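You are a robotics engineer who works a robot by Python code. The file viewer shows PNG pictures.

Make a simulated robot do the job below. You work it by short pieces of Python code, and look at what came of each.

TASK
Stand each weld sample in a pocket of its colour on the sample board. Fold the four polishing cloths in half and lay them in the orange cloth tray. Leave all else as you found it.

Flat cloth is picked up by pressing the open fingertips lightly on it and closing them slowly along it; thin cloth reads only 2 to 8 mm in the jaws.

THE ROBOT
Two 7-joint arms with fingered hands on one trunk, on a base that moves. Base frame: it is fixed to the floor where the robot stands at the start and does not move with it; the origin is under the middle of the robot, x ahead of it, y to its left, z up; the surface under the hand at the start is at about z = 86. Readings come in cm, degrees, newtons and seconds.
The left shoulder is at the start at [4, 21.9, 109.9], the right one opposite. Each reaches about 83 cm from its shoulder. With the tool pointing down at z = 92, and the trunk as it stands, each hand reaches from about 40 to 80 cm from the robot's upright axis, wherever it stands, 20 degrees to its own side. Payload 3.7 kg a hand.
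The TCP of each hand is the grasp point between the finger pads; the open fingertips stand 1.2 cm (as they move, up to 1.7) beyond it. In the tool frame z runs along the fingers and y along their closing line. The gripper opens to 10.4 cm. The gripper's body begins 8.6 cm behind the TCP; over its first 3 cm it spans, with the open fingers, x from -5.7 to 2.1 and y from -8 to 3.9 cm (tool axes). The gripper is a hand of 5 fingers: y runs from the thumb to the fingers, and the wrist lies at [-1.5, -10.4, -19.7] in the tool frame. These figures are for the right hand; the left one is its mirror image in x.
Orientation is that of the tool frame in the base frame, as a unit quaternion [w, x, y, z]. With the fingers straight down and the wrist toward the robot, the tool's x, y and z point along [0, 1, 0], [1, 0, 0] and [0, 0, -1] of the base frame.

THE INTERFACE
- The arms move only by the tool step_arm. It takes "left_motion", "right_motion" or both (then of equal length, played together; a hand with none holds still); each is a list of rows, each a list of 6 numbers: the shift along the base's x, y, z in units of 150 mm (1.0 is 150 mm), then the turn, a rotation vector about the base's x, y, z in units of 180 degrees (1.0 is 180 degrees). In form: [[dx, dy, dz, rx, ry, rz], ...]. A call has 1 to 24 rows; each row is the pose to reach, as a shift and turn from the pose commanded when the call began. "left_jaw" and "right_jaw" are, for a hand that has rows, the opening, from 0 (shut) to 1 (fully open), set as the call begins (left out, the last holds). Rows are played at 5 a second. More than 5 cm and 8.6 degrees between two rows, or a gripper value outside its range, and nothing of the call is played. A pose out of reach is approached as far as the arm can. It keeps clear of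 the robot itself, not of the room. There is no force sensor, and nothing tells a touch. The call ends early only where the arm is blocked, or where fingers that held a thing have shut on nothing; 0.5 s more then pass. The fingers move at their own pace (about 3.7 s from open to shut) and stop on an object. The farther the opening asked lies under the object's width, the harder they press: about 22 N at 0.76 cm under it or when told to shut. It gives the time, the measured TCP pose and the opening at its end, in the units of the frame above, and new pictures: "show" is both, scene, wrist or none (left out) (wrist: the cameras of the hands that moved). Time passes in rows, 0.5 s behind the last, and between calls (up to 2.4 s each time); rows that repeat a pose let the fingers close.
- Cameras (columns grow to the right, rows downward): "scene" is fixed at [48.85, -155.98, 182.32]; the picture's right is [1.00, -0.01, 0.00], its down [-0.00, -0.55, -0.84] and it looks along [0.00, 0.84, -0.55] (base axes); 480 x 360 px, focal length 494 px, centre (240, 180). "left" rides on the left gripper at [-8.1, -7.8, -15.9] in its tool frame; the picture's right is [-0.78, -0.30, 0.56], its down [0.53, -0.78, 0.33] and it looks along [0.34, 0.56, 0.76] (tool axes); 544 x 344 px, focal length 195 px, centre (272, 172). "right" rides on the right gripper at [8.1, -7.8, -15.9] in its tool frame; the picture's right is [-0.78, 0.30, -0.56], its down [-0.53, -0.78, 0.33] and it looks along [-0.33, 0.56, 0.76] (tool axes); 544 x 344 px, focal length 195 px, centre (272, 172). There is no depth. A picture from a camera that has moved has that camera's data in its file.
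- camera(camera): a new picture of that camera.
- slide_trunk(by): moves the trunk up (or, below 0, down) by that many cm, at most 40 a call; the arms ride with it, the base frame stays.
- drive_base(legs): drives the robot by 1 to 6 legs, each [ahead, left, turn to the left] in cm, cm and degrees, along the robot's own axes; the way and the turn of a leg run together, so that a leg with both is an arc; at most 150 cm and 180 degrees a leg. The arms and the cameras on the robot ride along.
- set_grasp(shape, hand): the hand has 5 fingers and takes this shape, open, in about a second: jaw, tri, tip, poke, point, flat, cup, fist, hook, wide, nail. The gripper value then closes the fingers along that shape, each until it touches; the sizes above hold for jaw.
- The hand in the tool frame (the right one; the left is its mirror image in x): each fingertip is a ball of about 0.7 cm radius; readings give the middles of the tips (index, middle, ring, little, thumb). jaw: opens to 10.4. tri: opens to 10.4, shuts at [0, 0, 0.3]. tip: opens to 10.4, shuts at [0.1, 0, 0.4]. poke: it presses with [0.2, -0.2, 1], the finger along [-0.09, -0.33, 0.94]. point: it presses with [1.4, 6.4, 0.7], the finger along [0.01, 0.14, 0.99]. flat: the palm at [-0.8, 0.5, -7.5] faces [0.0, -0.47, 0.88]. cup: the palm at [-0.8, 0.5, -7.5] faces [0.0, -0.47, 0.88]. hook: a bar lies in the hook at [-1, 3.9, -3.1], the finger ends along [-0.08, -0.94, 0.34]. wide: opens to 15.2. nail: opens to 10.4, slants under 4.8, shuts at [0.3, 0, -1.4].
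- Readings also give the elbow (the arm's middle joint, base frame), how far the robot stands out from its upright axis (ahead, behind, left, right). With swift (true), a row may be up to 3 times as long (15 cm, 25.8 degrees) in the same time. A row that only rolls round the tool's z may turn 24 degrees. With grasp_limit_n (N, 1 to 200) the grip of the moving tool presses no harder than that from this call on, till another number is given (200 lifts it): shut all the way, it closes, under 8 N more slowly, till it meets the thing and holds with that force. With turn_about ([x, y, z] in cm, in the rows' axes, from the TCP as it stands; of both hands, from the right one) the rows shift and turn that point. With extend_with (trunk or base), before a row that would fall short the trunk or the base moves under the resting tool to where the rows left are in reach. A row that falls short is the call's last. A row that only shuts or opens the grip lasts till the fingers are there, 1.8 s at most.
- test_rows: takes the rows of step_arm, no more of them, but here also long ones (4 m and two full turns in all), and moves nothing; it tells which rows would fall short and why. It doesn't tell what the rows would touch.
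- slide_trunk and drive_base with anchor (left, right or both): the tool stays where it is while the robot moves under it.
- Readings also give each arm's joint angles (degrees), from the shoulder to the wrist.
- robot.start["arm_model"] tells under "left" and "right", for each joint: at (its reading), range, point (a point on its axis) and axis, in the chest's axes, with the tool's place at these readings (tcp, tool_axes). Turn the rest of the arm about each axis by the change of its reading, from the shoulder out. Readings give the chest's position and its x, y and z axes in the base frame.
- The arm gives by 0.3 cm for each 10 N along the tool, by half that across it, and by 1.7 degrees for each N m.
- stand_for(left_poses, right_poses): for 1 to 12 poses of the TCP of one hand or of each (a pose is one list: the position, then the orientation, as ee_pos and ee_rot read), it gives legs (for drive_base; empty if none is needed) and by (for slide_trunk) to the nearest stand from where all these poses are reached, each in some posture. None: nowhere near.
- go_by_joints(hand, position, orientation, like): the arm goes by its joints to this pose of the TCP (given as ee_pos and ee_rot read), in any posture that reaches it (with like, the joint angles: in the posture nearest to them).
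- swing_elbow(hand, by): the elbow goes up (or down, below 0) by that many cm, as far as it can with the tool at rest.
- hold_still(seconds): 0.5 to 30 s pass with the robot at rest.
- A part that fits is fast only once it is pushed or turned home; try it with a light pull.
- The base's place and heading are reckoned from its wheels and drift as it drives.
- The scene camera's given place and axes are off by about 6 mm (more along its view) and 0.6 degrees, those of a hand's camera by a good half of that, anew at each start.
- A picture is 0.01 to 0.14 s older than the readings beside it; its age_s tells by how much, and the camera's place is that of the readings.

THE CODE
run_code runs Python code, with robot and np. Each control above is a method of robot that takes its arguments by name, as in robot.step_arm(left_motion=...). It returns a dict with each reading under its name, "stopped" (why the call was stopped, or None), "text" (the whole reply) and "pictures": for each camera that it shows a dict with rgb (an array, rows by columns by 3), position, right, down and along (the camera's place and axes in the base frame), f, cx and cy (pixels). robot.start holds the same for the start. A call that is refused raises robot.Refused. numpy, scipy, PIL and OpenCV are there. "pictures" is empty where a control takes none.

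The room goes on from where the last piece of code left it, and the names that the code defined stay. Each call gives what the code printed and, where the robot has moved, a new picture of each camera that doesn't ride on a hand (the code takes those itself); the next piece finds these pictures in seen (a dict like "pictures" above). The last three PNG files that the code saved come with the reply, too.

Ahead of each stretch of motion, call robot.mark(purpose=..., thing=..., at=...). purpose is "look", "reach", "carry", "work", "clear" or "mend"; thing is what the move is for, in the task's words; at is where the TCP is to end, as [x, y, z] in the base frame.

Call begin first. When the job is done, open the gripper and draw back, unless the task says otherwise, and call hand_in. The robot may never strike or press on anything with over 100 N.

Request:
begin()

```text
The code runs in /workdir/runs/start0.
time: 0.0
left_ee_pos: [56.52, 16.8, 98.63]
left_ee_rot: [0.003, 0.709, 0.705, 0.002]
left_width: 10.37
left_shape: jaw
left_fingertips: [[-0.61, 5.76, 0.28], [1.11, 5.96, 0.49], [2.83, 5.97, 0.01], [4.3, 5.75, -1.92], [-0.03, -5.88, 0.23]]
left_joint angles: [75.1, 35.2, -52.6, 98.9, 50.2, -96.1, 47.2]
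left_elbow: [30.2, 38.89, 104.22]
right_ee_pos: [46.82, -30.5, 106.94]
right_ee_rot: [0.0, 0.705, 0.71, 0.0]
right_width: 10.37
right_shape: jaw
right_fingertips: [[0.62, 5.73, 0.28], [-1.16, 5.92, 0.39], [-2.78, 5.96, 0.0], [-4.28, 5.61, -1.89], [0.0, -5.88, 0.17]]
right_joint angles: [87.0, 63.7, -51.6, 111.5, -104.9, 97.0, -139.2]
right_elbow: [19.5, -49.7, 110.3]
trunk travel left (down, up): [-33.6, 13.6]
robot x, y, heading: [0.11, -0.21, -0.1]
stands out: [64.0, 38.0, 47.0, 57.0]
chest position: [0.21, -0.09, 109.8]
chest axes: [[1.0, 0.0, -0.002], [0.0, 1.0, 0.0007], [0.002, -0.0007, 1.0]]
at 0 s; pictures: scene
```

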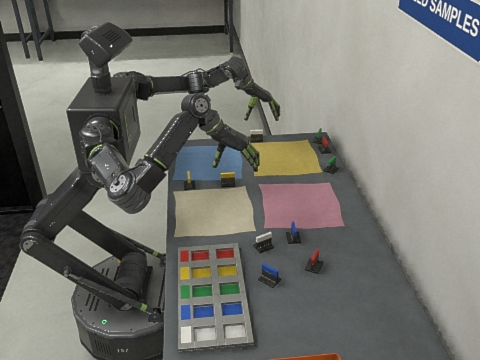

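```python
from PIL import Image
import numpy as np, cv2, json
print(robot.start.keys())
def save(p,name,s=2):
    im=Image.fromarray(p['rgb']); im=im.resize((im.width*s,im.height*s),Image.LANCZOS); im.save(name)
P0={}
for c in ['scene','left','right']:
    r=robot.camera(camera=c); P0[c]=r['pictures'][c]; save(P0[c],c+'0.png',3 if c=='scene' else 2)
    print(c,{k:v for k,v in P0[c].items() if k!='rgb'})
print(robot.start['arm_model'])
```

```text
dict_keys(['stopped', 'text', 'time', 'left_ee_pos', 'left_ee_rot', 'left_width', 'left_shape', 'left_fingertips', 'left_joint angles', 'left_elbow', 'right_ee_pos', 'right_ee_rot', 'right_width', 'right_shape', 'right_fingertips', 'right_joint angles', 'right_elbow', 'trunk travel left (down, up)', 'robot x, y, heading', 'stands out', 'chest position', 'chest axes', 'pictures', 'arm_model'])
scene {'position': array([  48.85, -155.98,  182.32]), 'right': array([ 1.    , -0.0057,  0.    ]), 'down': array([-0.0031, -0.5467, -0.8373]), 'along': array([ 0.0047,  0.8373, -0.5467]), 'f': 494.5, 'cx': 240.0, 'cy': 180.0, 'age_s': 0.04}
left {'position': array([ 48.54,   8.71, 114.48]), 'right': array([-0.2949, -0.7754, -0.5583]), 'down': array([-0.7721,  0.5376, -0.3388]), 'along': array([ 0.5629,  0.3311, -0.7572]), 'f': 194.8, 'cx': 272.0, 'cy': 172.0, 'age_s': 0.035}
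right {'position': array([ 38.95, -22.5 , 122.87]), 'right': array([ 0.3006, -0.7745,  0.5566]), 'down': array([-0.7727, -0.5399, -0.3339]), 'along': array([ 0.5591, -0.3297, -0.7607]), 'f': 194.8, 'cx': 272.0, 'cy': 172.0, 'age_s': 0.032}
{'left': {'at': [75.15, 35.21, -52.62, 98.93, 50.24, -96.05, 47.2], 'range': [[-66.0, 170.0], [-23.0, 147.0], [-147.0, 147.0], [2.0, 144.0], [-164.0, 164.0], [-115.0, 115.0], [-172.0, 172.0]], 'point': [[3.78, 15.14, 0.06], [3.78, 21.99, 0.05], [11.3, 27.48, -1.93], [30.04, 38.98, -5.62], [36.17, 33.07, -1.22], [45.48, 18.52, 8.69], [48.84, 18.5, 4.33]], 'axis': [[0.0, -1.0, 0.0007], [0.2545, 0.0007, 0.9671], [-0.7902, -0.5764, 0.2083], [0.1363, -0.4966, -0.8572], [-0.4676, 0.7306, -0.4976], [-0.5843, -0.6779, -0.4463], [-0.6104, 0.0046, 0.7921]], 'slides': [False, False, False, False, False, False, False], 'tcp': [56.13, 16.93, -10.92], 'tool_axes': [[0.0045, 1.0, -0.0024], [0.9999, -0.0044, 0.0108], [0.0108, -0.0024, -0.9999]]}, 'right': {'at': [86.95, 63.73, -51.57, 111.51, -104.89, 97.02, -139.23], 'range': [[-66.0, 170.0], [-23.0, 147.0], [-147.0, 147.0], [2.0, 144.0], [-164.0, 164.0], [-115.0, 115.0], [-172.0, 172.0]], 'point': [[3.78, -14.98, 0.08], [3.78, -21.84, 0.08], [7.99, -30.37, -0.13], [19.27, -49.59, 0.55], [25.51, -44.89, 6.11], [35.86, -31.92, 17.1], [39.19, -31.9, 12.72]], 'axis': [[0.0, -1.0, 0.0007], [-0.0512, -0.0007, -0.9987], [0.442, -0.8968, -0.022], [-0.5165, -0.2745, 0.8111], [0.5203, 0.6517, 0.5519], [-0.5245, 0.7538, -0.3957], [0.6053, 0.0034, -0.796]], 'slides': [False, False, False, False, False, False, False], 'tcp': [46.39, -30.36, -2.58], 'tool_axes': [[-0.0063, 1.0, -0.0006], [1.0, 0.0063, 0.0044], [0.0044, -0.0006, -1.0]]}}
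at 0 s; pictures: scene0.png, left0.png, right0.png
```

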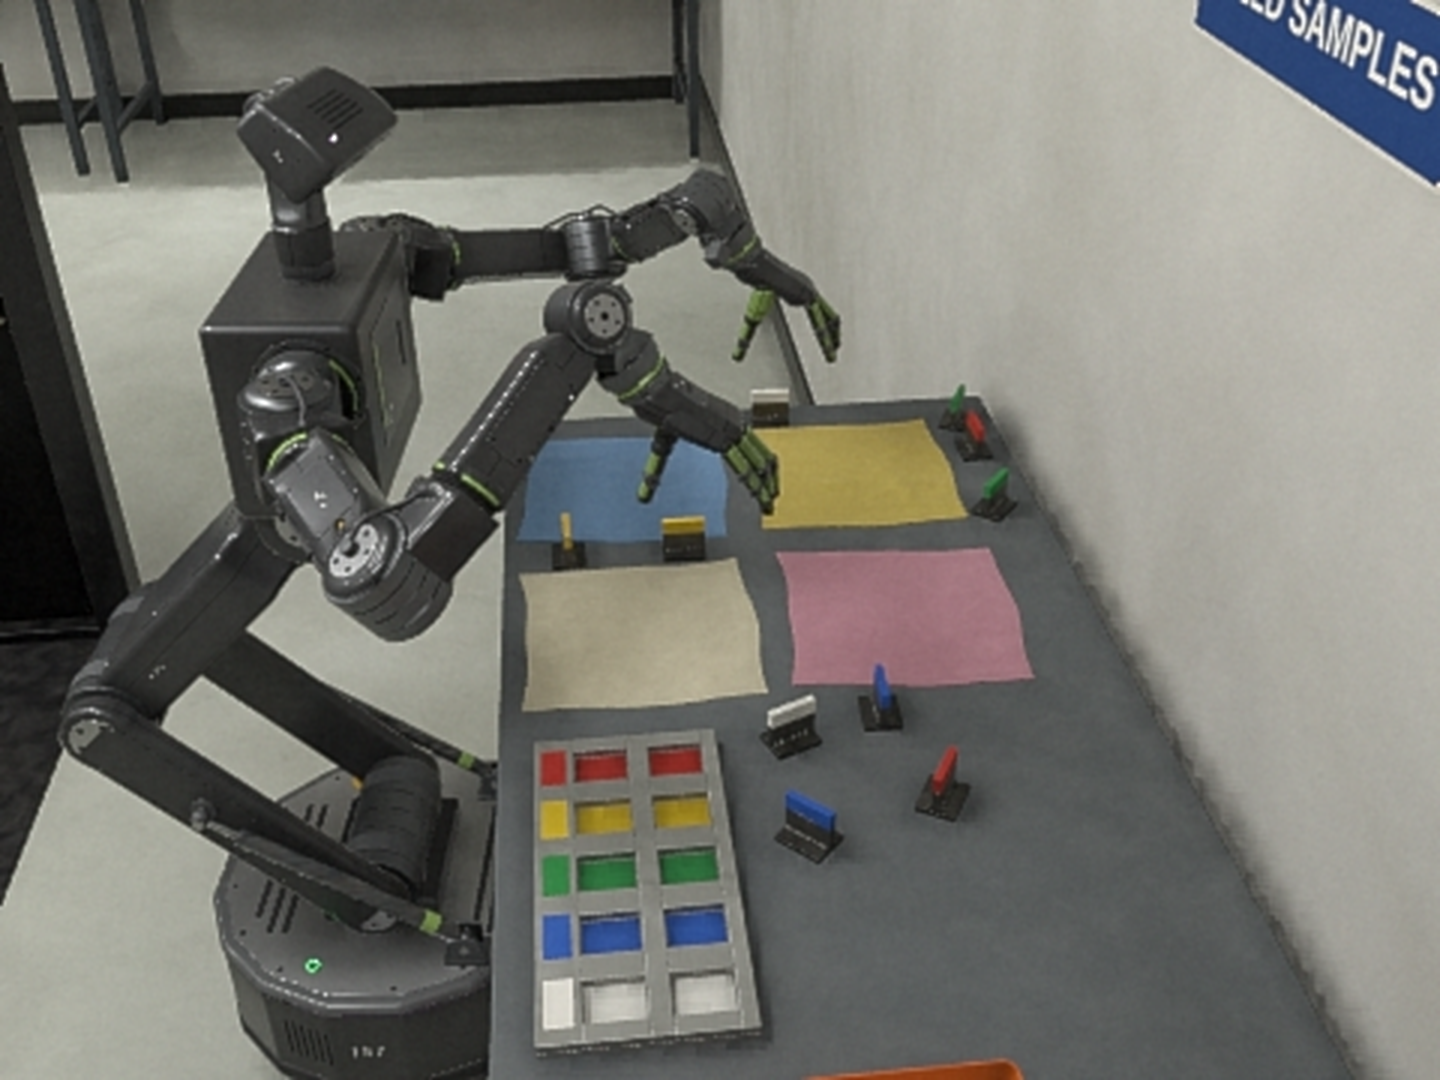

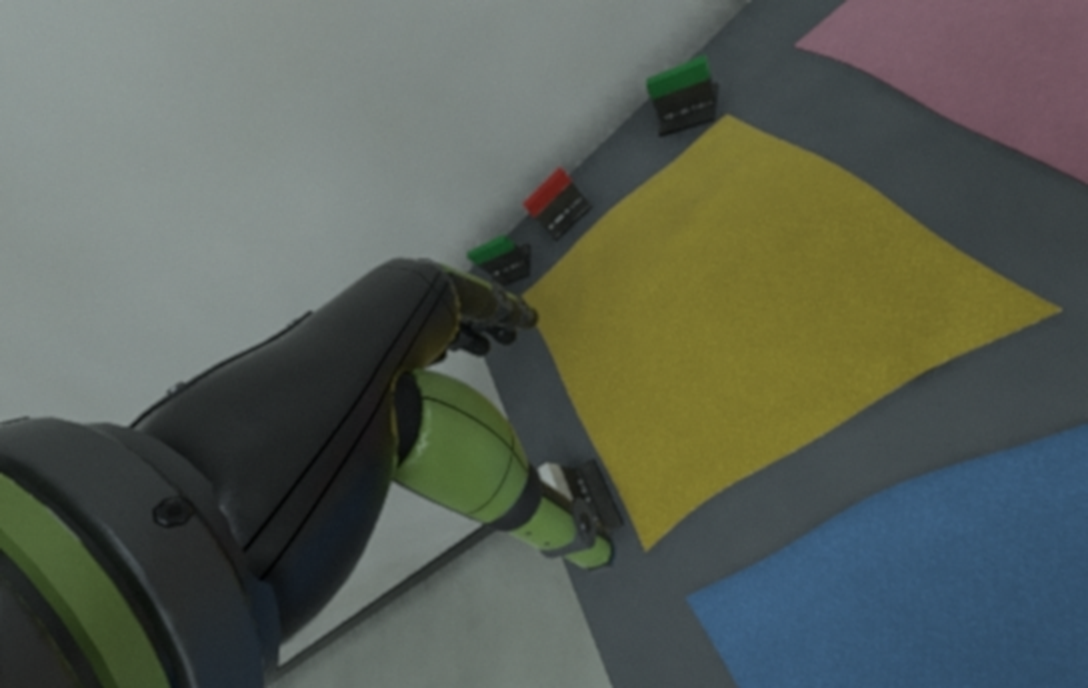

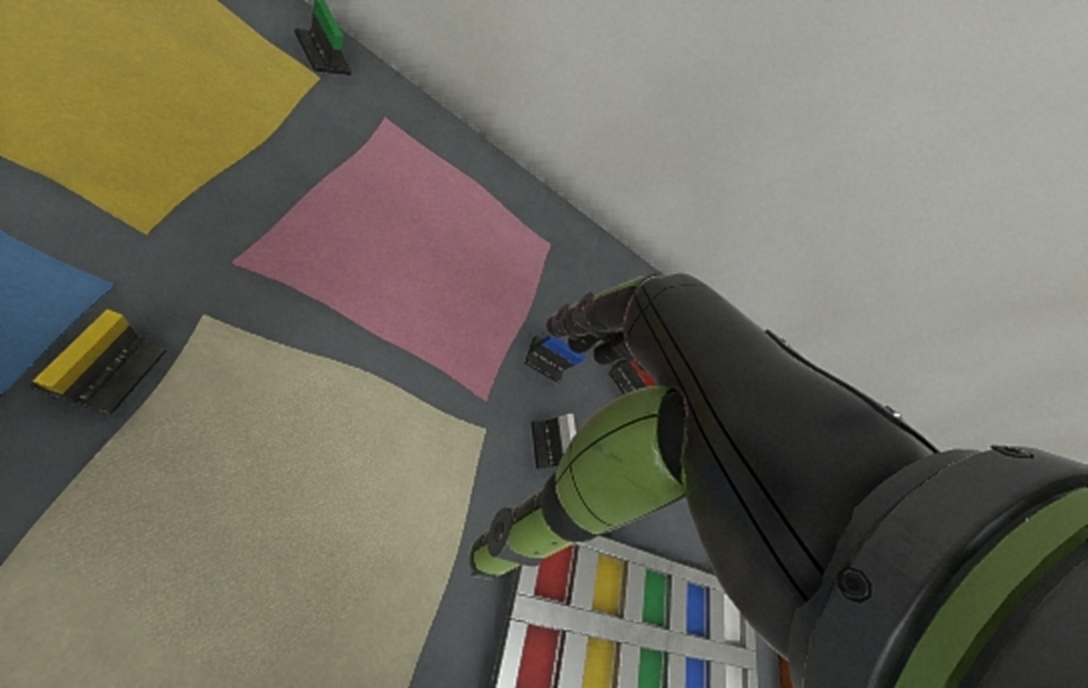

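```python
def ray(p,u,v):
    d=p['along']+p['right']*(u-p['cx'])/p['f']+p['down']*(v-p['cy'])/p['f']; return d/np.linalg.norm(d)
def bp(p,u,v,z=86):
    d=ray(p,u,v); t=(z-p['position'][2])/d[2]; return p['position']+t*d
def proj(p,X):
    d=np.array(X,float)-p['position']; z=d@p['along']
    return np.stack([p['cx']+p['f']*(d@p['right'])/z, p['cy']+p['f']*(d@p['down'])/z],-1)
def tri(obs):
    A=np.zeros((3,3));b=np.zeros(3)
    for p,u,v in obs:
        d=ray(p,u,v);M=np.eye(3)-np.outer(d,d);A+=M;b+=M@p['position']
    X=np.linalg.solve(A,b)
    return X,[round(float(np.linalg.norm(np.cross(X-p['position'],ray(p,u,v)))),2) for p,u,v in obs]
def ortho(p,x0,x1,y0,y1,z=86,s=8,grid=10,name=None):
    # picture: up=+x, left=+y
    W=int((y1-y0)*s);H=int((x1-x0)*s)
    yy=y1-(np.arange(W)+.5)/s; xx=x1-(np.arange(H)+.5)/s
    X=np.stack([np.repeat(xx[:,None],W,1),np.repeat(yy[None],H,0),np.full((H,W),z)],-1)
    uv=proj(p,X).astype(np.float32)
    bad=((X-p['position'])@p['along'])<=0; uv[bad]=-10
    im=cv2.remap(p['rgb'],uv[...,0]-.5,uv[...,1]-.5,cv2.INTER_CUBIC)
    im=np.ascontiguousarray(im)
    if grid:
        o=im.copy()
        for x in np.arange(np.ceil(x0/grid)*grid,x1+.01,grid):
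            r=int((x1-x)*s); cv2.line(o,(0,r),(W,r),(0,255,255),1); cv2.putText(im,'%g'%x,(2,r-2),0,.45,(255,255,0),1);cv2.putText(o,'%g'%x,(2,r-2),0,.45,(255,255,0),1)
        for y in np.arange(np.ceil(y0/grid)*grid,y1+.01,grid):
            c=int((y1-y)*s); cv2.line(o,(c,0),(c,H),(0,255,255),1); cv2.putText(im,'%g'%y,(c+2,12),0,.45,(255,255,0),1);cv2.putText(o,'%g'%y,(c+2,12),0,.45,(255,255,0),1)
        im=cv2.addWeighted(im,.7,o,.3,0)
    if name: Image.fromarray(im).save(name)
    return im
S,L,R=P0['scene'],P0['left'],P0['right']
for nm,ob in dict(
 yel_far_r=[(S,966/3,516/3),(L,727/2,114/2),(R,320/2,78/2)],
 yel_near_r=[(S,762/3,528/3),(L,1062/2,310/2),(R,147/2,235/2)],
 pink_far_l=[(S,990/3,549/3),(L,795/2,45/2),(R,385/2,118/2)],
 pink_near_l=[(S,777/3,552/3),(R,233/2,263/2)],
 pink_near_r=[(S,793/3,684/3),(R,487/2,401/2)],
 pink_far_r=[(S,1033/3,678/3),(R,550/2,244/2)],
 beige_far_l=[(S,736/3,560/3),(R,203/2,315/2)],
 beige_far_r=[(S,767/3,692/3),(R,486/2,429/2)],
 yel_far_l=[(S,923/3,421/3),(L,523/2,296/2)],
 ).items():
    X,e=tri(ob); print(nm,X.round(1),e,[bp(*o).round(1)[:2] for o in ob])
ortho(S,20,100,-100,60,name='o1.png');ortho(L,20,100,-100,60,name='o2.png');ortho(R,20,100,-100,60,name='o3.png');
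```

```text
yel_far_r [79.1 -2.6 86. ] [0.76, 0.83, 1.2] [array([79.7, -3.3]), array([79.1, -3.5]), array([78.5, -1.6])]
yel_near_r [53.6 -5.1 86. ] [1.24, 0.74, 1.05] [array([54.7, -5.9]), array([53.2, -5.8]), array([53. , -4.3])]
pink_far_l [80.8 -9.7 85.8] [0.84, 0.97, 1.28] [array([ 81.4, -10.6]), array([ 80.6, -10.6]), array([80. , -8.6])]
pink_near_l [56.  -8.5 83.9] [0.58, 0.58] [array([ 56.4, -11.1]), array([54.5, -9.5])]
pink_near_r [ 56.6 -35.   85.1] [0.57, 0.57] [array([ 57.1, -35.7]), array([ 55.6, -34.7])]
pink_far_r [ 82.2 -34.   85.2] [0.12, 0.12] [array([ 82.1, -34.9]), array([ 81.1, -33.7])]
beige_far_l [50.9 -9.9 83.8] [0.68, 0.68] [array([ 51.5, -12.7]), array([ 49.6, -10.8])]
beige_far_r [ 53.8 -36.2  85. ] [0.59, 0.59] [array([ 54.3, -37. ]), array([ 52.9, -35.9])]
yel_far_l [77.4 21.8 85.3] [0.15, 0.15] [array([77.3, 20.9]), array([76.5, 21.5])]
at 0 s; pictures: o1.png, o2.png, o3.png
```

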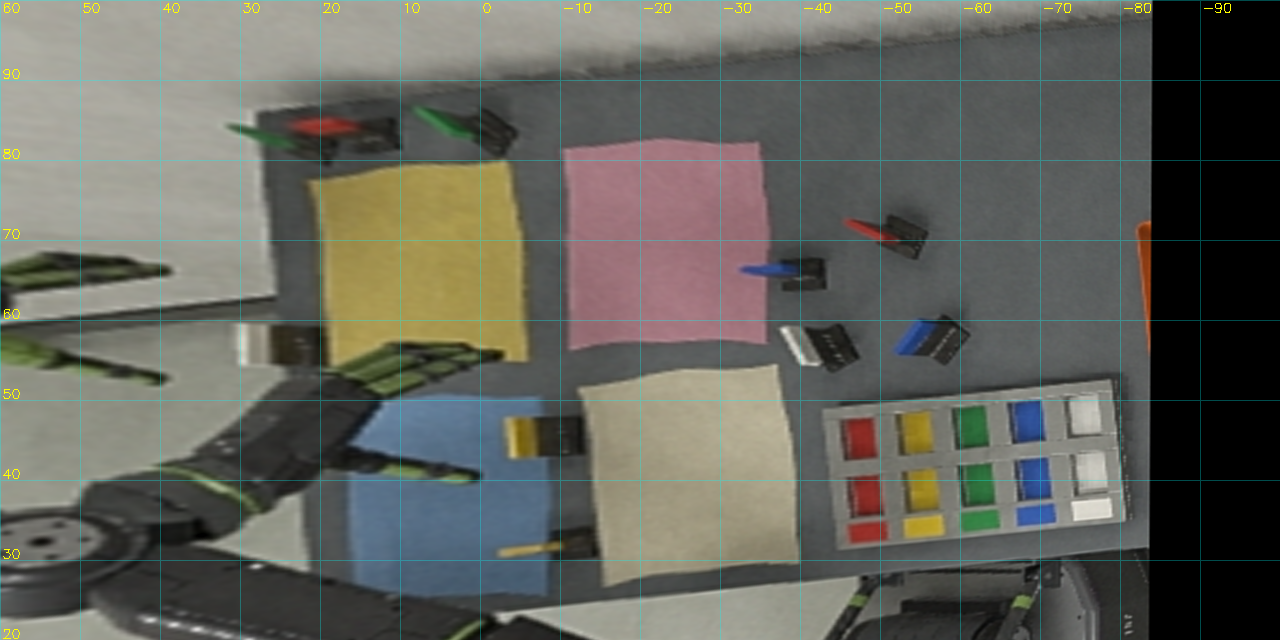

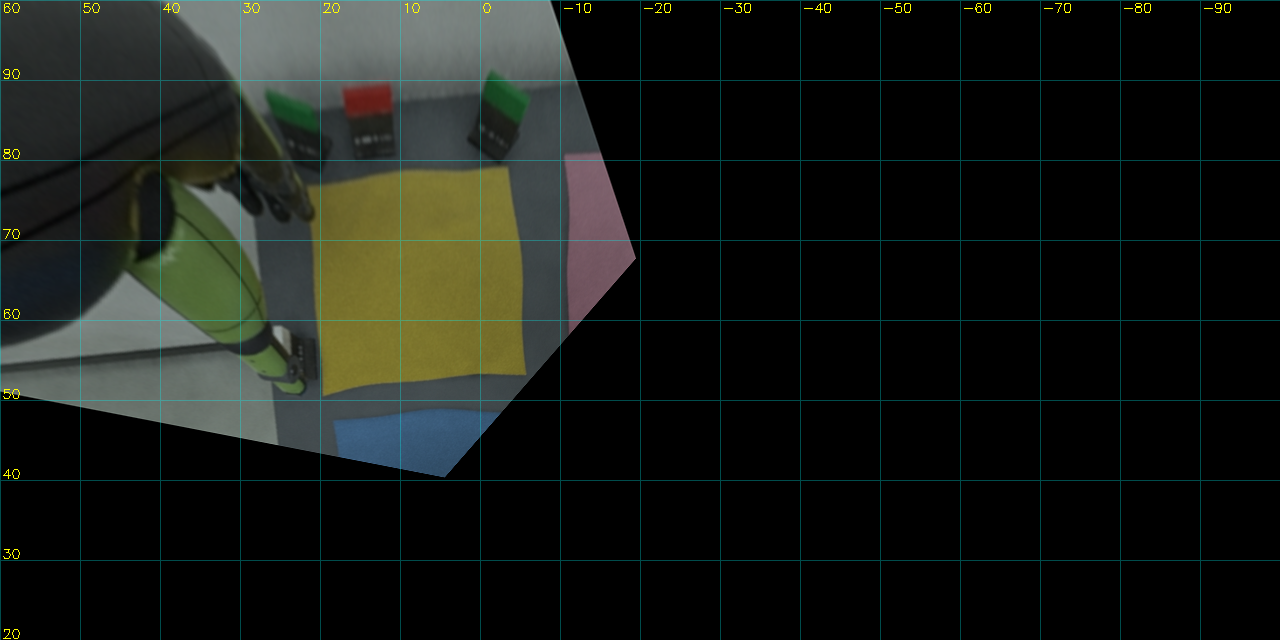

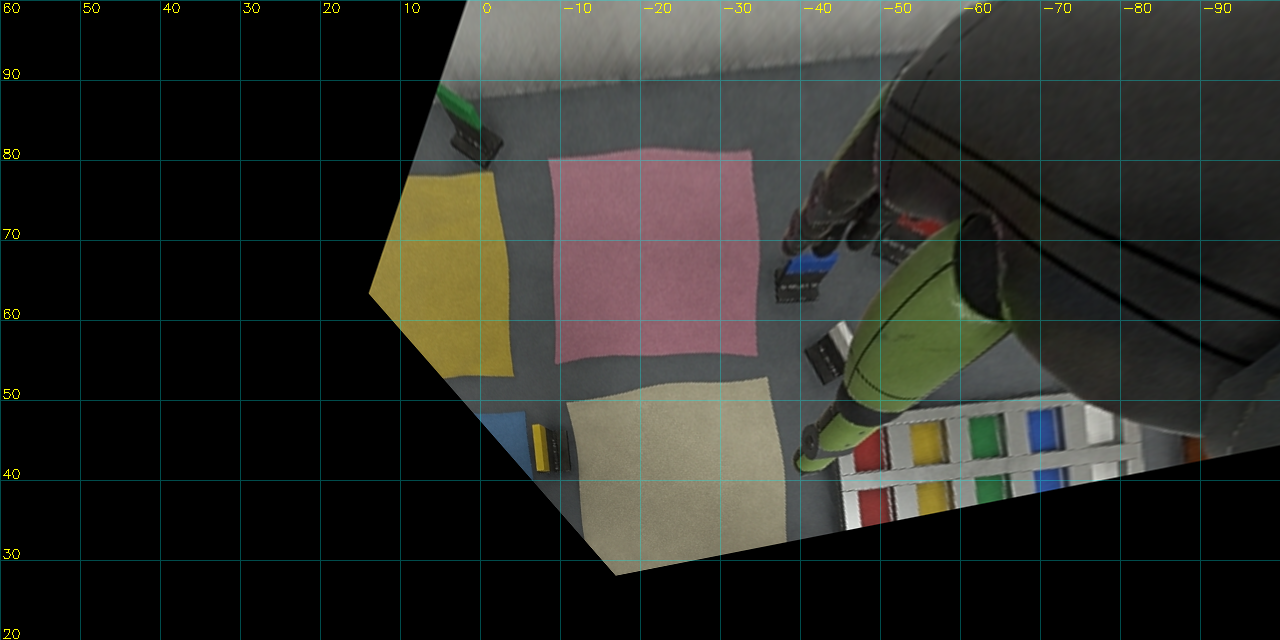

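```python
def crop(p,u0,v0,u1,v1,s=8,name=None,gain=1.0,ticks=10):
    im=p['rgb'][v0:v1,u0:u1].astype(float)
    im=255*(np.clip(im/255,0,1))**(1/gain)
    im=cv2.resize(im.astype(np.uint8),None,fx=s,fy=s,interpolation=cv2.INTER_CUBIC)
    for u in range((u0//ticks+1)*ticks,u1,ticks):
        cv2.line(im,((u-u0)*s,0),((u-u0)*s,8),(255,255,0),1);cv2.putText(im,str(u),((u-u0)*s-12,20),0,.4,(255,255,0),1)
    for v in range((v0//ticks+1)*ticks,v1,ticks):
        cv2.line(im,(0,(v-v0)*s),(8,(v-v0)*s),(255,255,0),1);cv2.putText(im,str(v),(10,(v-v0)*s+4),0,.4,(255,255,0),1)
    if name: Image.fromarray(im).save(name)
    return im
crop(S,170,210,340,360,8,'c1.png',1.3);crop(R,0,130,110,230,10,'c2.png',1.5);crop(R,230,150,410,344,6,'c3.png',1.3);
```

```text
at 0 s; pictures: c1.png, c2.png, c3.png
```

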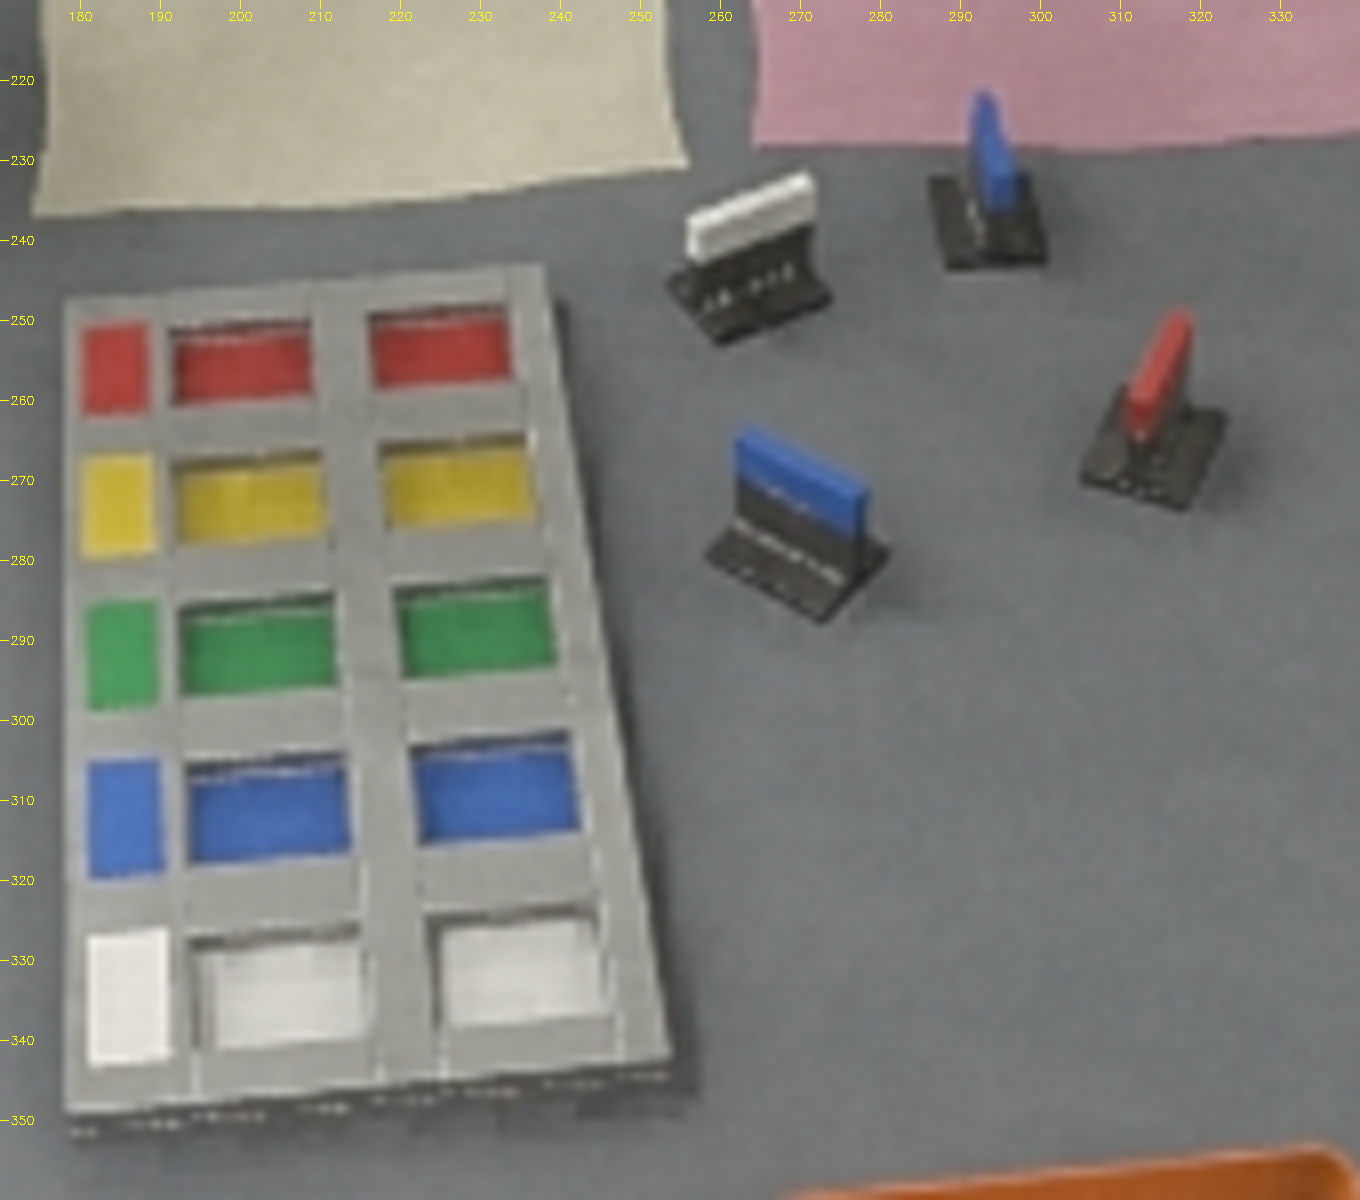

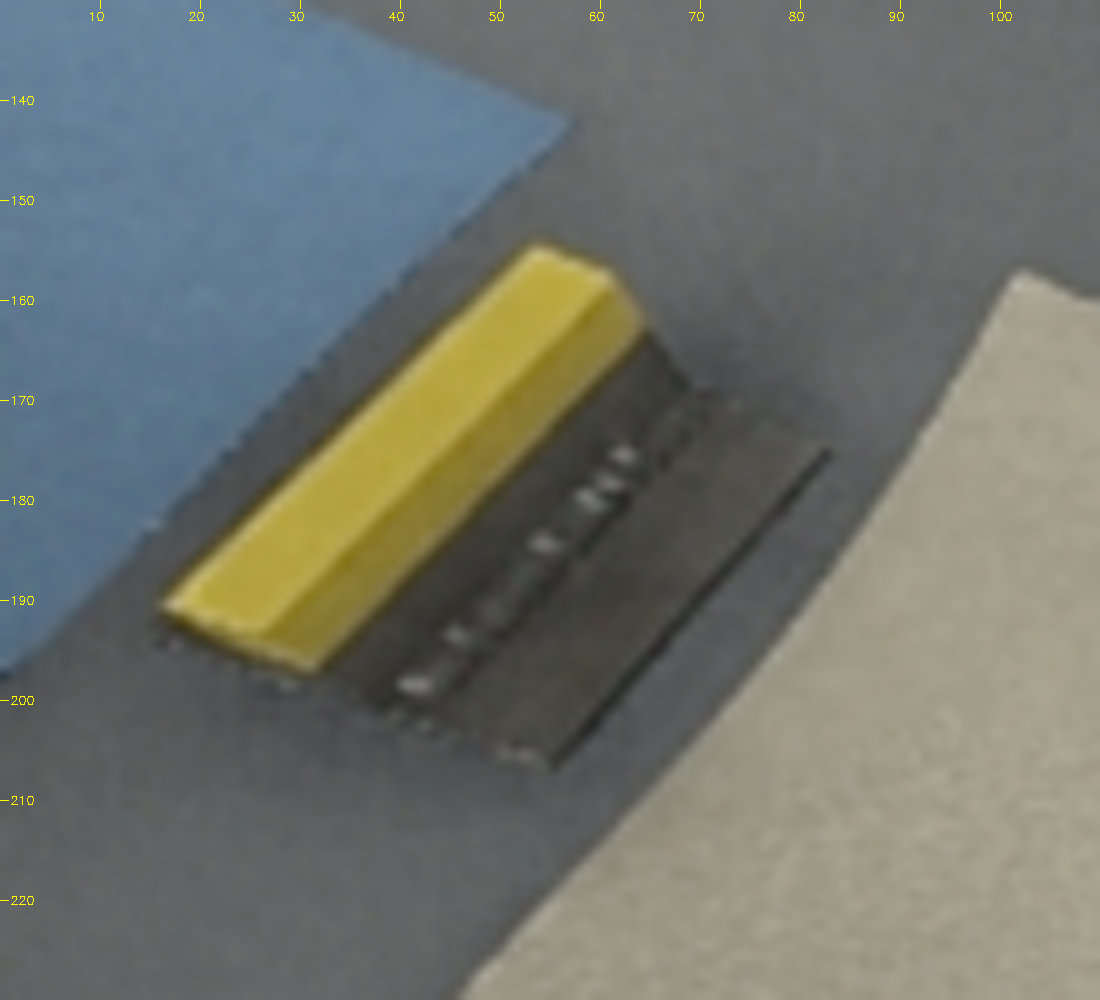

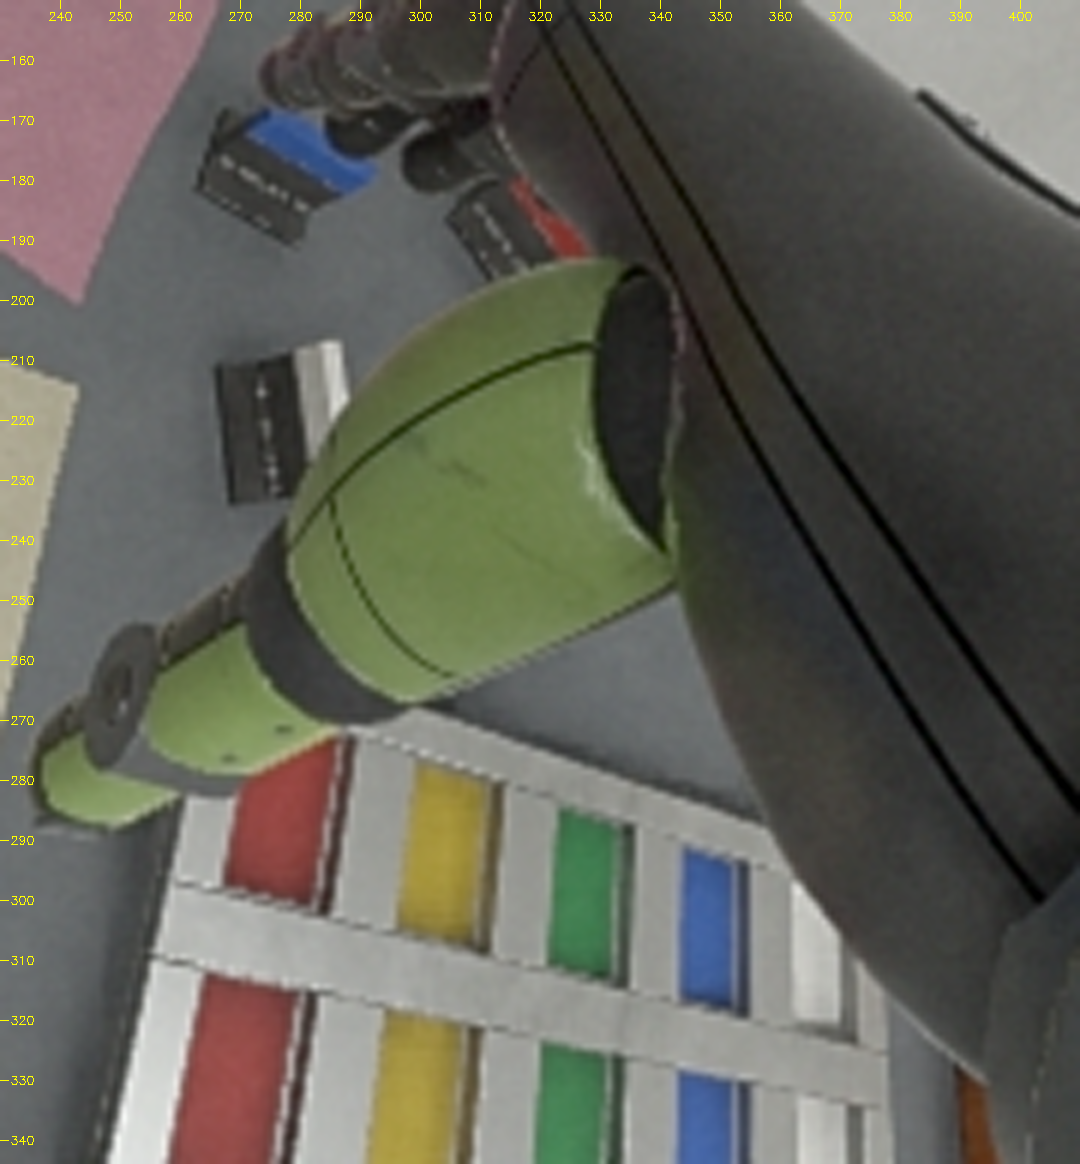

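```python
sc=lambda a,b:(170+a/8,210+b/8)
def B(p,uv,z): return bp(p,*uv,z)
print('blue base',[B(S,sc(*q),86).round(2) for q in [(703,560),(822,627),(892,556)]])
print('red base',[B(S,sc(*q),86).round(2) for q in [(1080,482),(1185,513),(1228,420)]])
for z in [89.5,90,90.5,91]:
    print(z,'blue top',[B(S,sc(*q),z).round(2)[:2] for q in [(737,433),(752,425),(868,487),(853,497)]])
for z in [87,87.5]:
    print('board',[B(S,sc(*q),z).round(2)[:2] for q in [(63,298),(546,262),(673,1056),(65,1113)]])
    print('pocket white far',[B(S,sc(*q),z).round(2)[:2] for q in [(422,915),(598,903),(613,1015),(435,1028)]])
    print('pocket blue near',[B(S,sc(*q),z).round(2)[:2] for q in [(184,762),(347,751),(355,855),(187,865)]])
    print('pocket red far',[B(S,sc(*q),z).round(2)[:2] for q in [(367,310),(510,301),(518,381),(372,391)]])
print('board bottom',[B(S,sc(*q),86).round(2)[:2] for q in [(68,1140),(672,1082)]])
rc=lambda a,b:(a/10,130+b/10)
for z in [90,90.5,91]:
    print(z,'yel top',[B(R,rc(*q),z).round(2)[:2] for q in [(160,603),(535,243),(612,270),(255,637)]])
print('yel base',[B(R,rc(*q),86).round(2)[:2] for q in [(555,770),(833,455)]])
```

```text
blue base [array([ 54.26, -58.25,  86.  ]), array([ 58.12, -61.39,  86.  ]), array([ 60.7 , -58.09,  86.  ])]
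red base [array([ 67.52, -54.53,  86.  ]), array([ 70.96, -56.08,  86.  ]), array([ 73.13, -51.42,  86.  ])]
89.5 blue top [array([ 55.44, -55.77]), array([ 55.97, -55.37]), array([ 59.71, -58.41]), array([ 59.18, -58.89])]
90 blue top [array([ 55.4 , -56.31]), array([ 55.93, -55.91]), array([ 59.65, -58.94]), array([ 59.12, -59.41])]
90.5 blue top [array([ 55.37, -56.85]), array([ 55.89, -56.46]), array([ 59.6 , -59.47]), array([ 59.07, -59.93])]
91 blue top [array([ 55.33, -57.39]), array([ 55.85, -57.  ]), array([ 59.54, -59.99]), array([ 59.01, -60.46])]
board [array([ 31.34, -45.78]), array([ 48.96, -43.87]), array([ 52.59, -79.58]), array([ 34.95, -81.49])]
pocket white far [array([ 45.1 , -74.31]), array([ 50.47, -73.87]), array([ 50.86, -78.09]), array([ 45.59, -78.53])]
pocket blue near [array([ 37.4 , -68.12]), array([ 42.56, -67.69]), array([ 42.98, -71.95]), array([ 37.8 , -72.32])]
pocket red far [array([ 42.45, -46.51]), array([ 47.64, -46.04]), array([ 47.95, -50.34]), array([ 42.78, -50.83])]
board [array([ 31.43, -46.36]), array([ 48.96, -44.46]), array([ 52.57, -79.98]), array([ 35.02, -81.88])]
pocket white far [array([ 45.12, -74.74]), array([ 50.46, -74.31]), array([ 50.85, -78.5 ]), array([ 45.61, -78.94])]
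pocket blue near [array([ 37.46, -68.58]), array([ 42.59, -68.15]), array([ 43.01, -72.39]), array([ 37.86, -72.75])]
pocket red far [array([ 42.48, -47.08]), array([ 47.65, -46.62]), array([ 47.95, -50.9 ]), array([ 42.81, -51.39])]
board bottom [array([ 34.98, -81.65]), array([ 52.58, -79.71])]
90 yel top [array([40.92, -8.75]), array([46.04, -8.23]), array([46.16, -8.98]), array([40.98, -9.59])]
90.5 yel top [array([40.89, -8.96]), array([45.93, -8.45]), array([46.05, -9.19]), array([40.95, -9.78])]
91 yel top [array([40.86, -9.17]), array([45.82, -8.66]), array([45.94, -9.39]), array([40.92, -9.98])]
yel base [array([ 41.16, -11.38]), array([ 46.12, -10.9 ])]
at 0 s; pictures: none, as the robot has not moved
```

```python
crop(S,220,20,370,190,7,'c1.png',1.3);crop(L,220,10,390,160,7,'c2.png',1.8);crop(S,165,140,260,200,12,'c3.png',1.5);
```

```text
at 0 s; pictures: c1.png, c2.png, c3.png
```

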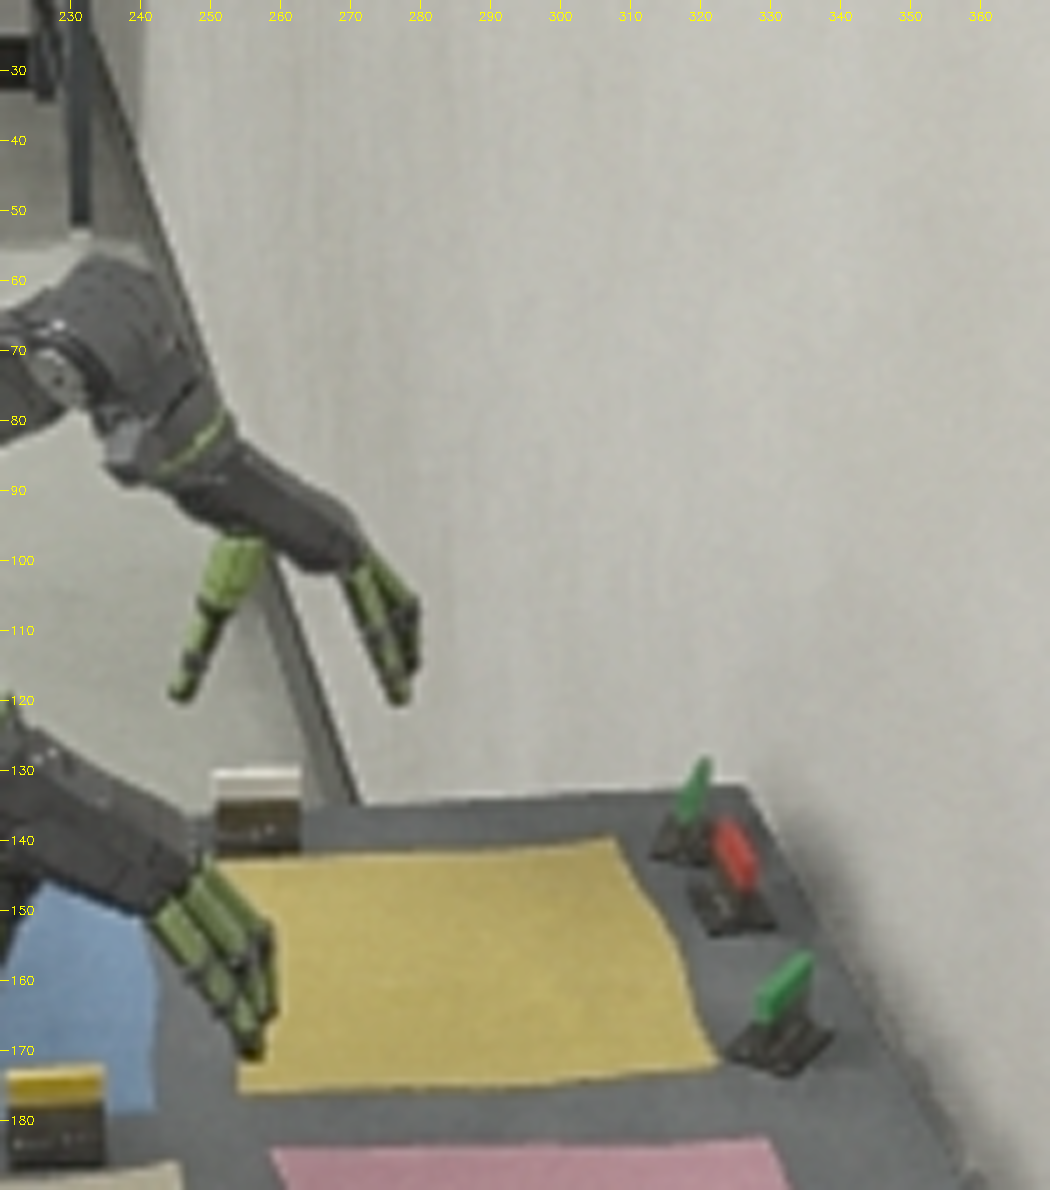

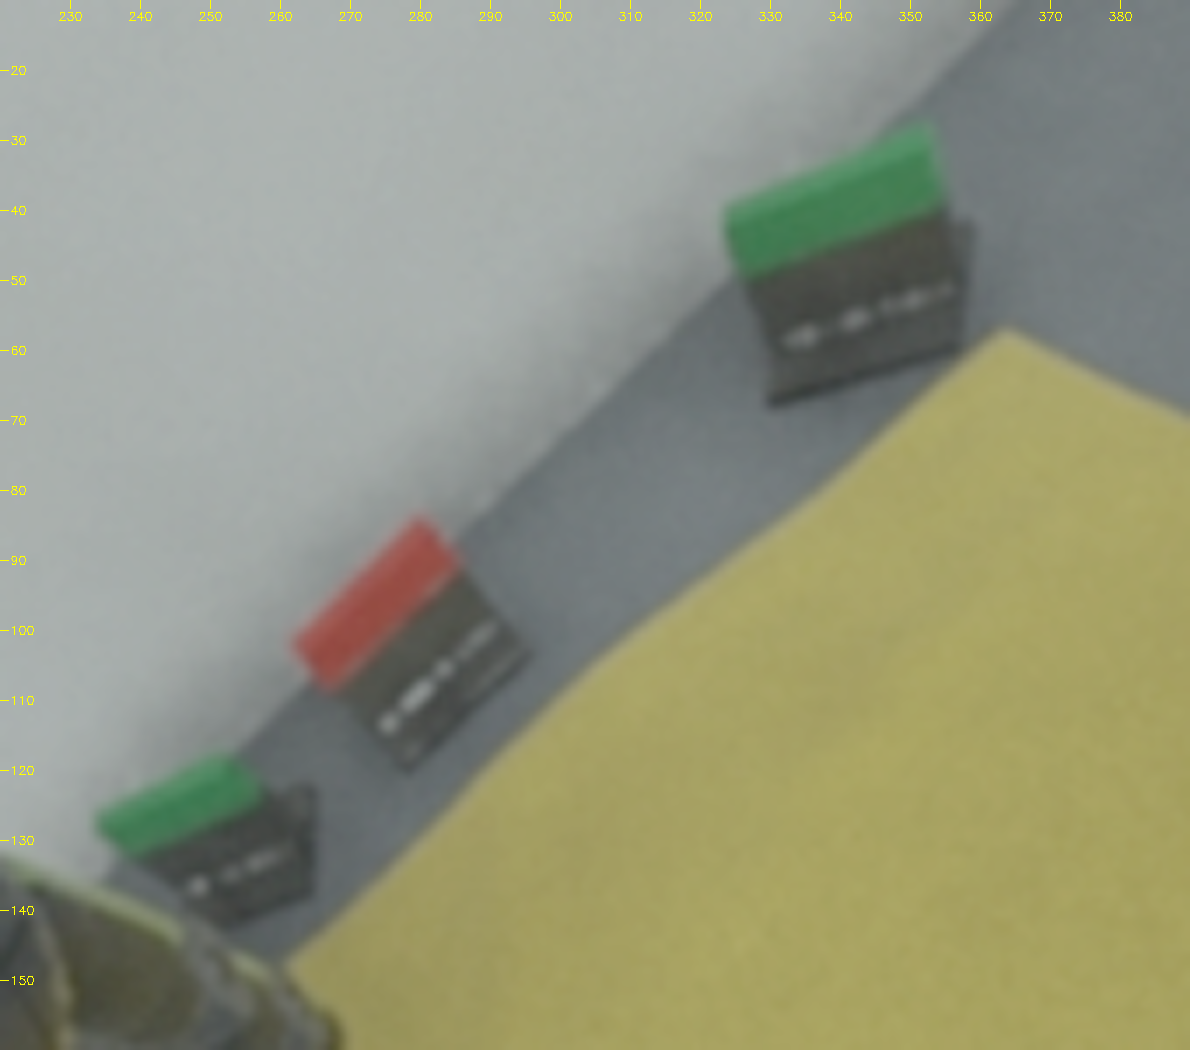

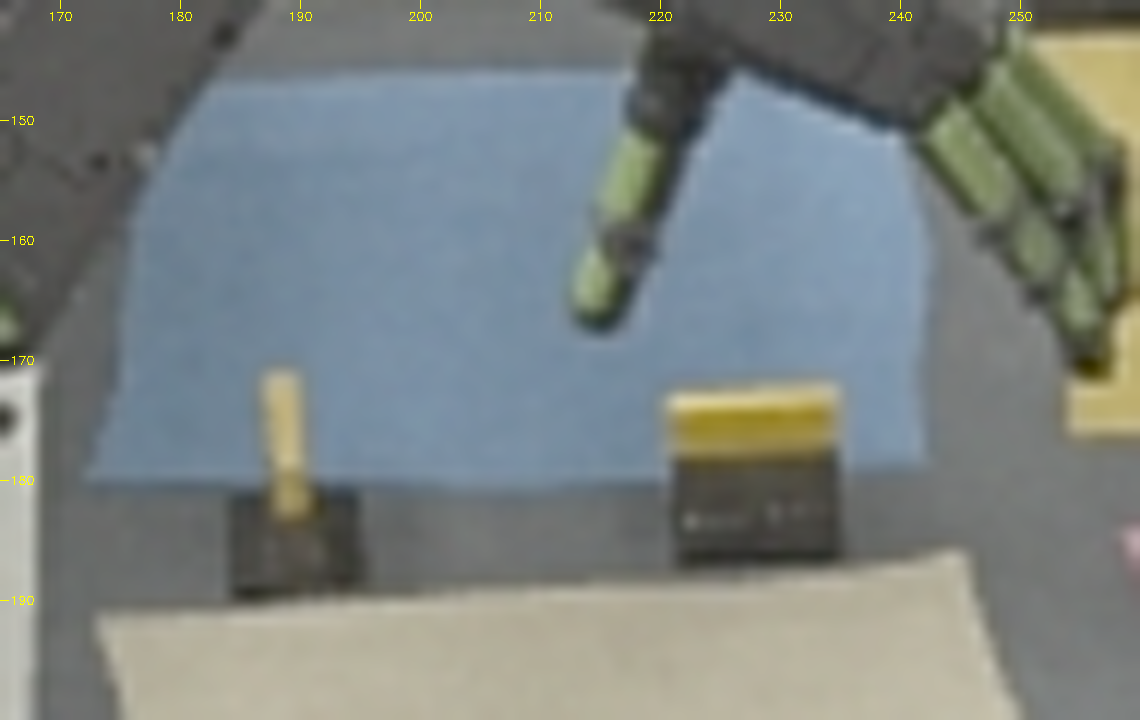

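```python
from scipy.spatial.transform import Rotation as Rot
from scipy.optimize import least_squares
def adj(p,q):
    # q: dpos(3) in camera axes cm, rotvec(3) deg in camera axes
    M=np.stack([p['right'],p['down'],p['along']],1); U,_,Vt=np.linalg.svd(M); M=U@Vt
    M2=M@Rot.from_rotvec(np.radians(q[3:6])).as_matrix()
    o=dict(p); o['position']=p['position']+M@np.array(q[:3]); o['right'],o['down'],o['along']=M2.T
    return o
s7=lambda a,b:(220+a/7,20+b/7); l7=lambda a,b:(220+a/7,10+b/7); s12=lambda a,b:(165+a/12,140+b/12); r6=lambda a,b:(230+a/6,150+b/6)
pts=dict(
 yfr={'S':s7(722,1067),'L':l7(1005,326),'R':(160.3,39)},
 ynr={'S':s7(237,1094),'L':(531.5,155),'R':(73.5,117.8)},
 pfl={'S':s7(769,1138),'L':(397,22.5),'R':(192.5,58.6)},
 pnl={'S':s7(269,1148),'R':(116,131.5)},
 pnr={'S':sc(752,149),'R':r6(80,305)},
 pfr={'S':(344.5,226),'R':(275.3,122)},
 bfl={'S':s12(966,549),'R':rc(1020,268)},
 bfr={'S':sc(689,167),'R':r6(79,385)},
 yfl={'S':s7(615,837),'L':l7(285,965)},
 blfr={'S':s12(930,467),'R':rc(577,120)},
)
names=list(pts)
def res(x):
    cams={'S':adj(S,x[0:6]),'L':adj(L,x[6:12]),'R':adj(R,x[12:18])}; zt=x[18]; r=[]
    for i,n in enumerate(names):
        X=[x[19+2*i],x[20+2*i],zt+.15]
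        for c,uv in pts[n].items(): r+=list((proj(cams[c],X)-uv)/.5)
    r+=list(x[0:6]/np.array([.5,.5,.9,.45,.45,.45]))+list(x[6:12]/np.array([.35]*3+[.35]*3))+list(x[12:18]/np.array([.35]*3+[.35]*3))+[(zt-86)/1.]
    return np.array(r)
x0=np.r_[np.zeros(18),86,np.concatenate([bp(S,*pts[n]['S'])[:2] for n in names])]
f=least_squares(res,x0); x=f.x
cov=np.linalg.inv(f.jac.T@f.jac)
print(x[:18].reshape(3,6).round(2),x[18],np.sqrt(cov[18,18])); print(f.fun.round(1))
print({n:x[19+2*i:21+2*i].round(1) for i,n in enumerate(names)})
CAL={'scene':x[:6].copy(),'left':x[6:12].copy(),'right':x[12:18].copy()}; ZT=x[18]
S1,L1,R1=adj(S,CAL['scene']),adj(L,CAL['left']),adj(R,CAL['right'])
print('skirt bottom',[bp(S1,*s7(*q),0).round(1) for q in [(303,765),(262,600)]])
for h in [8,10,12]: print('skirt top',h,[bp(S1,*s7(*q),h).round(1) for q in [(360,800),(282,565),(225,410),(95,40)]])
print('table back',[bp(S1,*uv,ZT).round(1) for uv in [s7(745,787),s7(965,1160),(1355/3,1078/3)]],[bp(L1,*l7(*q),ZT).round(1) for q in [(1020,0),(470,530)]])
print('table front',[bp(S1,*uv,ZT).round(1) for uv in [(505/3,512/3),(490/3,1075/3)]])
```

```text
[[-0.25 -0.4   0.09  0.17 -0.48  0.3 ]
 [-0.08  0.24  0.18 -0.46 -0.11 -0.17]
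 [ 0.33  0.07  0.25 -0.29  0.19  0.21]] 86.3117323963932 0.3148305144778329
[-0.4 -0.5 -0.   0.2  0.5 -0.1  0.   0.1  0.  -0.3 -0.3  0.1  0.1 -0.4
  0.1  0.1  0.1  0.1  0.2  0.1 -0.1  0.1 -0.  -0.5  0.2  0.1  0.5  0.2
 -0.6  0.4 -0.3  0.8 -0.1 -0.2 -0.3 -0.3  0.2 -0.1  0.5  1.4 -0.2  0.4
 -0.5 -1.1  0.2  0.  -0.5 -0.8  0.1  0.4 -1.1  0.7 -0.2  0.7  0.5 -1.3
 -0.3 -0.5  0.9  0.2  0.7 -0.8  0.6  0.6  0.3]
{'yfr': array([78.3, -2.6]), 'ynr': array([53. , -5.1]), 'pfl': array([79.7, -9.5]), 'pnl': array([ 54.5, -10.2]), 'pnr': array([ 55.4, -35.1]), 'pfr': array([ 80.5, -34.3]), 'bfl': array([ 49.8, -11.4]), 'bfr': array([ 52.8, -36.3]), 'yfl': array([75.7, 21.8]), 'blfr': array([48.8, -6.4])}
skirt bottom [array([ 66.2, 200.6,   0. ]), array([ 62.9, 246.1,   0. ])]
skirt top 8 [array([ 71.3, 176.7,   8. ]), array([ 65.1, 238.7,   8. ]), array([ 59.2, 290.1,   8. ]), array([ 39.9, 468.3,   8. ])]
skirt top 10 [array([ 71. , 172.9,  10. ]), array([ 64.9, 234.2,  10. ]), array([ 59.1, 285. ,  10. ]), array([ 40. , 461.2,  10. ])]
skirt top 12 [array([ 70.7, 169.1,  12. ]), array([ 64.7, 229.7,  12. ]), array([ 58.9, 279.9,  12. ]), array([ 40.1, 454. ,  12. ])]
table back [array([84.2, 28.8, 86.3]), array([ 89.2, -11.5,  86.3]), array([ 96.2, -83.3,  86.3])] [array([88.2, -9. , 86.3]), array([86.1, 10.7, 86.3])]
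table front [array([21.5, -0.5, 86.3]), array([ 30.2, -82.4,  86.3])]
at 0 s; pictures: none, as the robot has not moved
```

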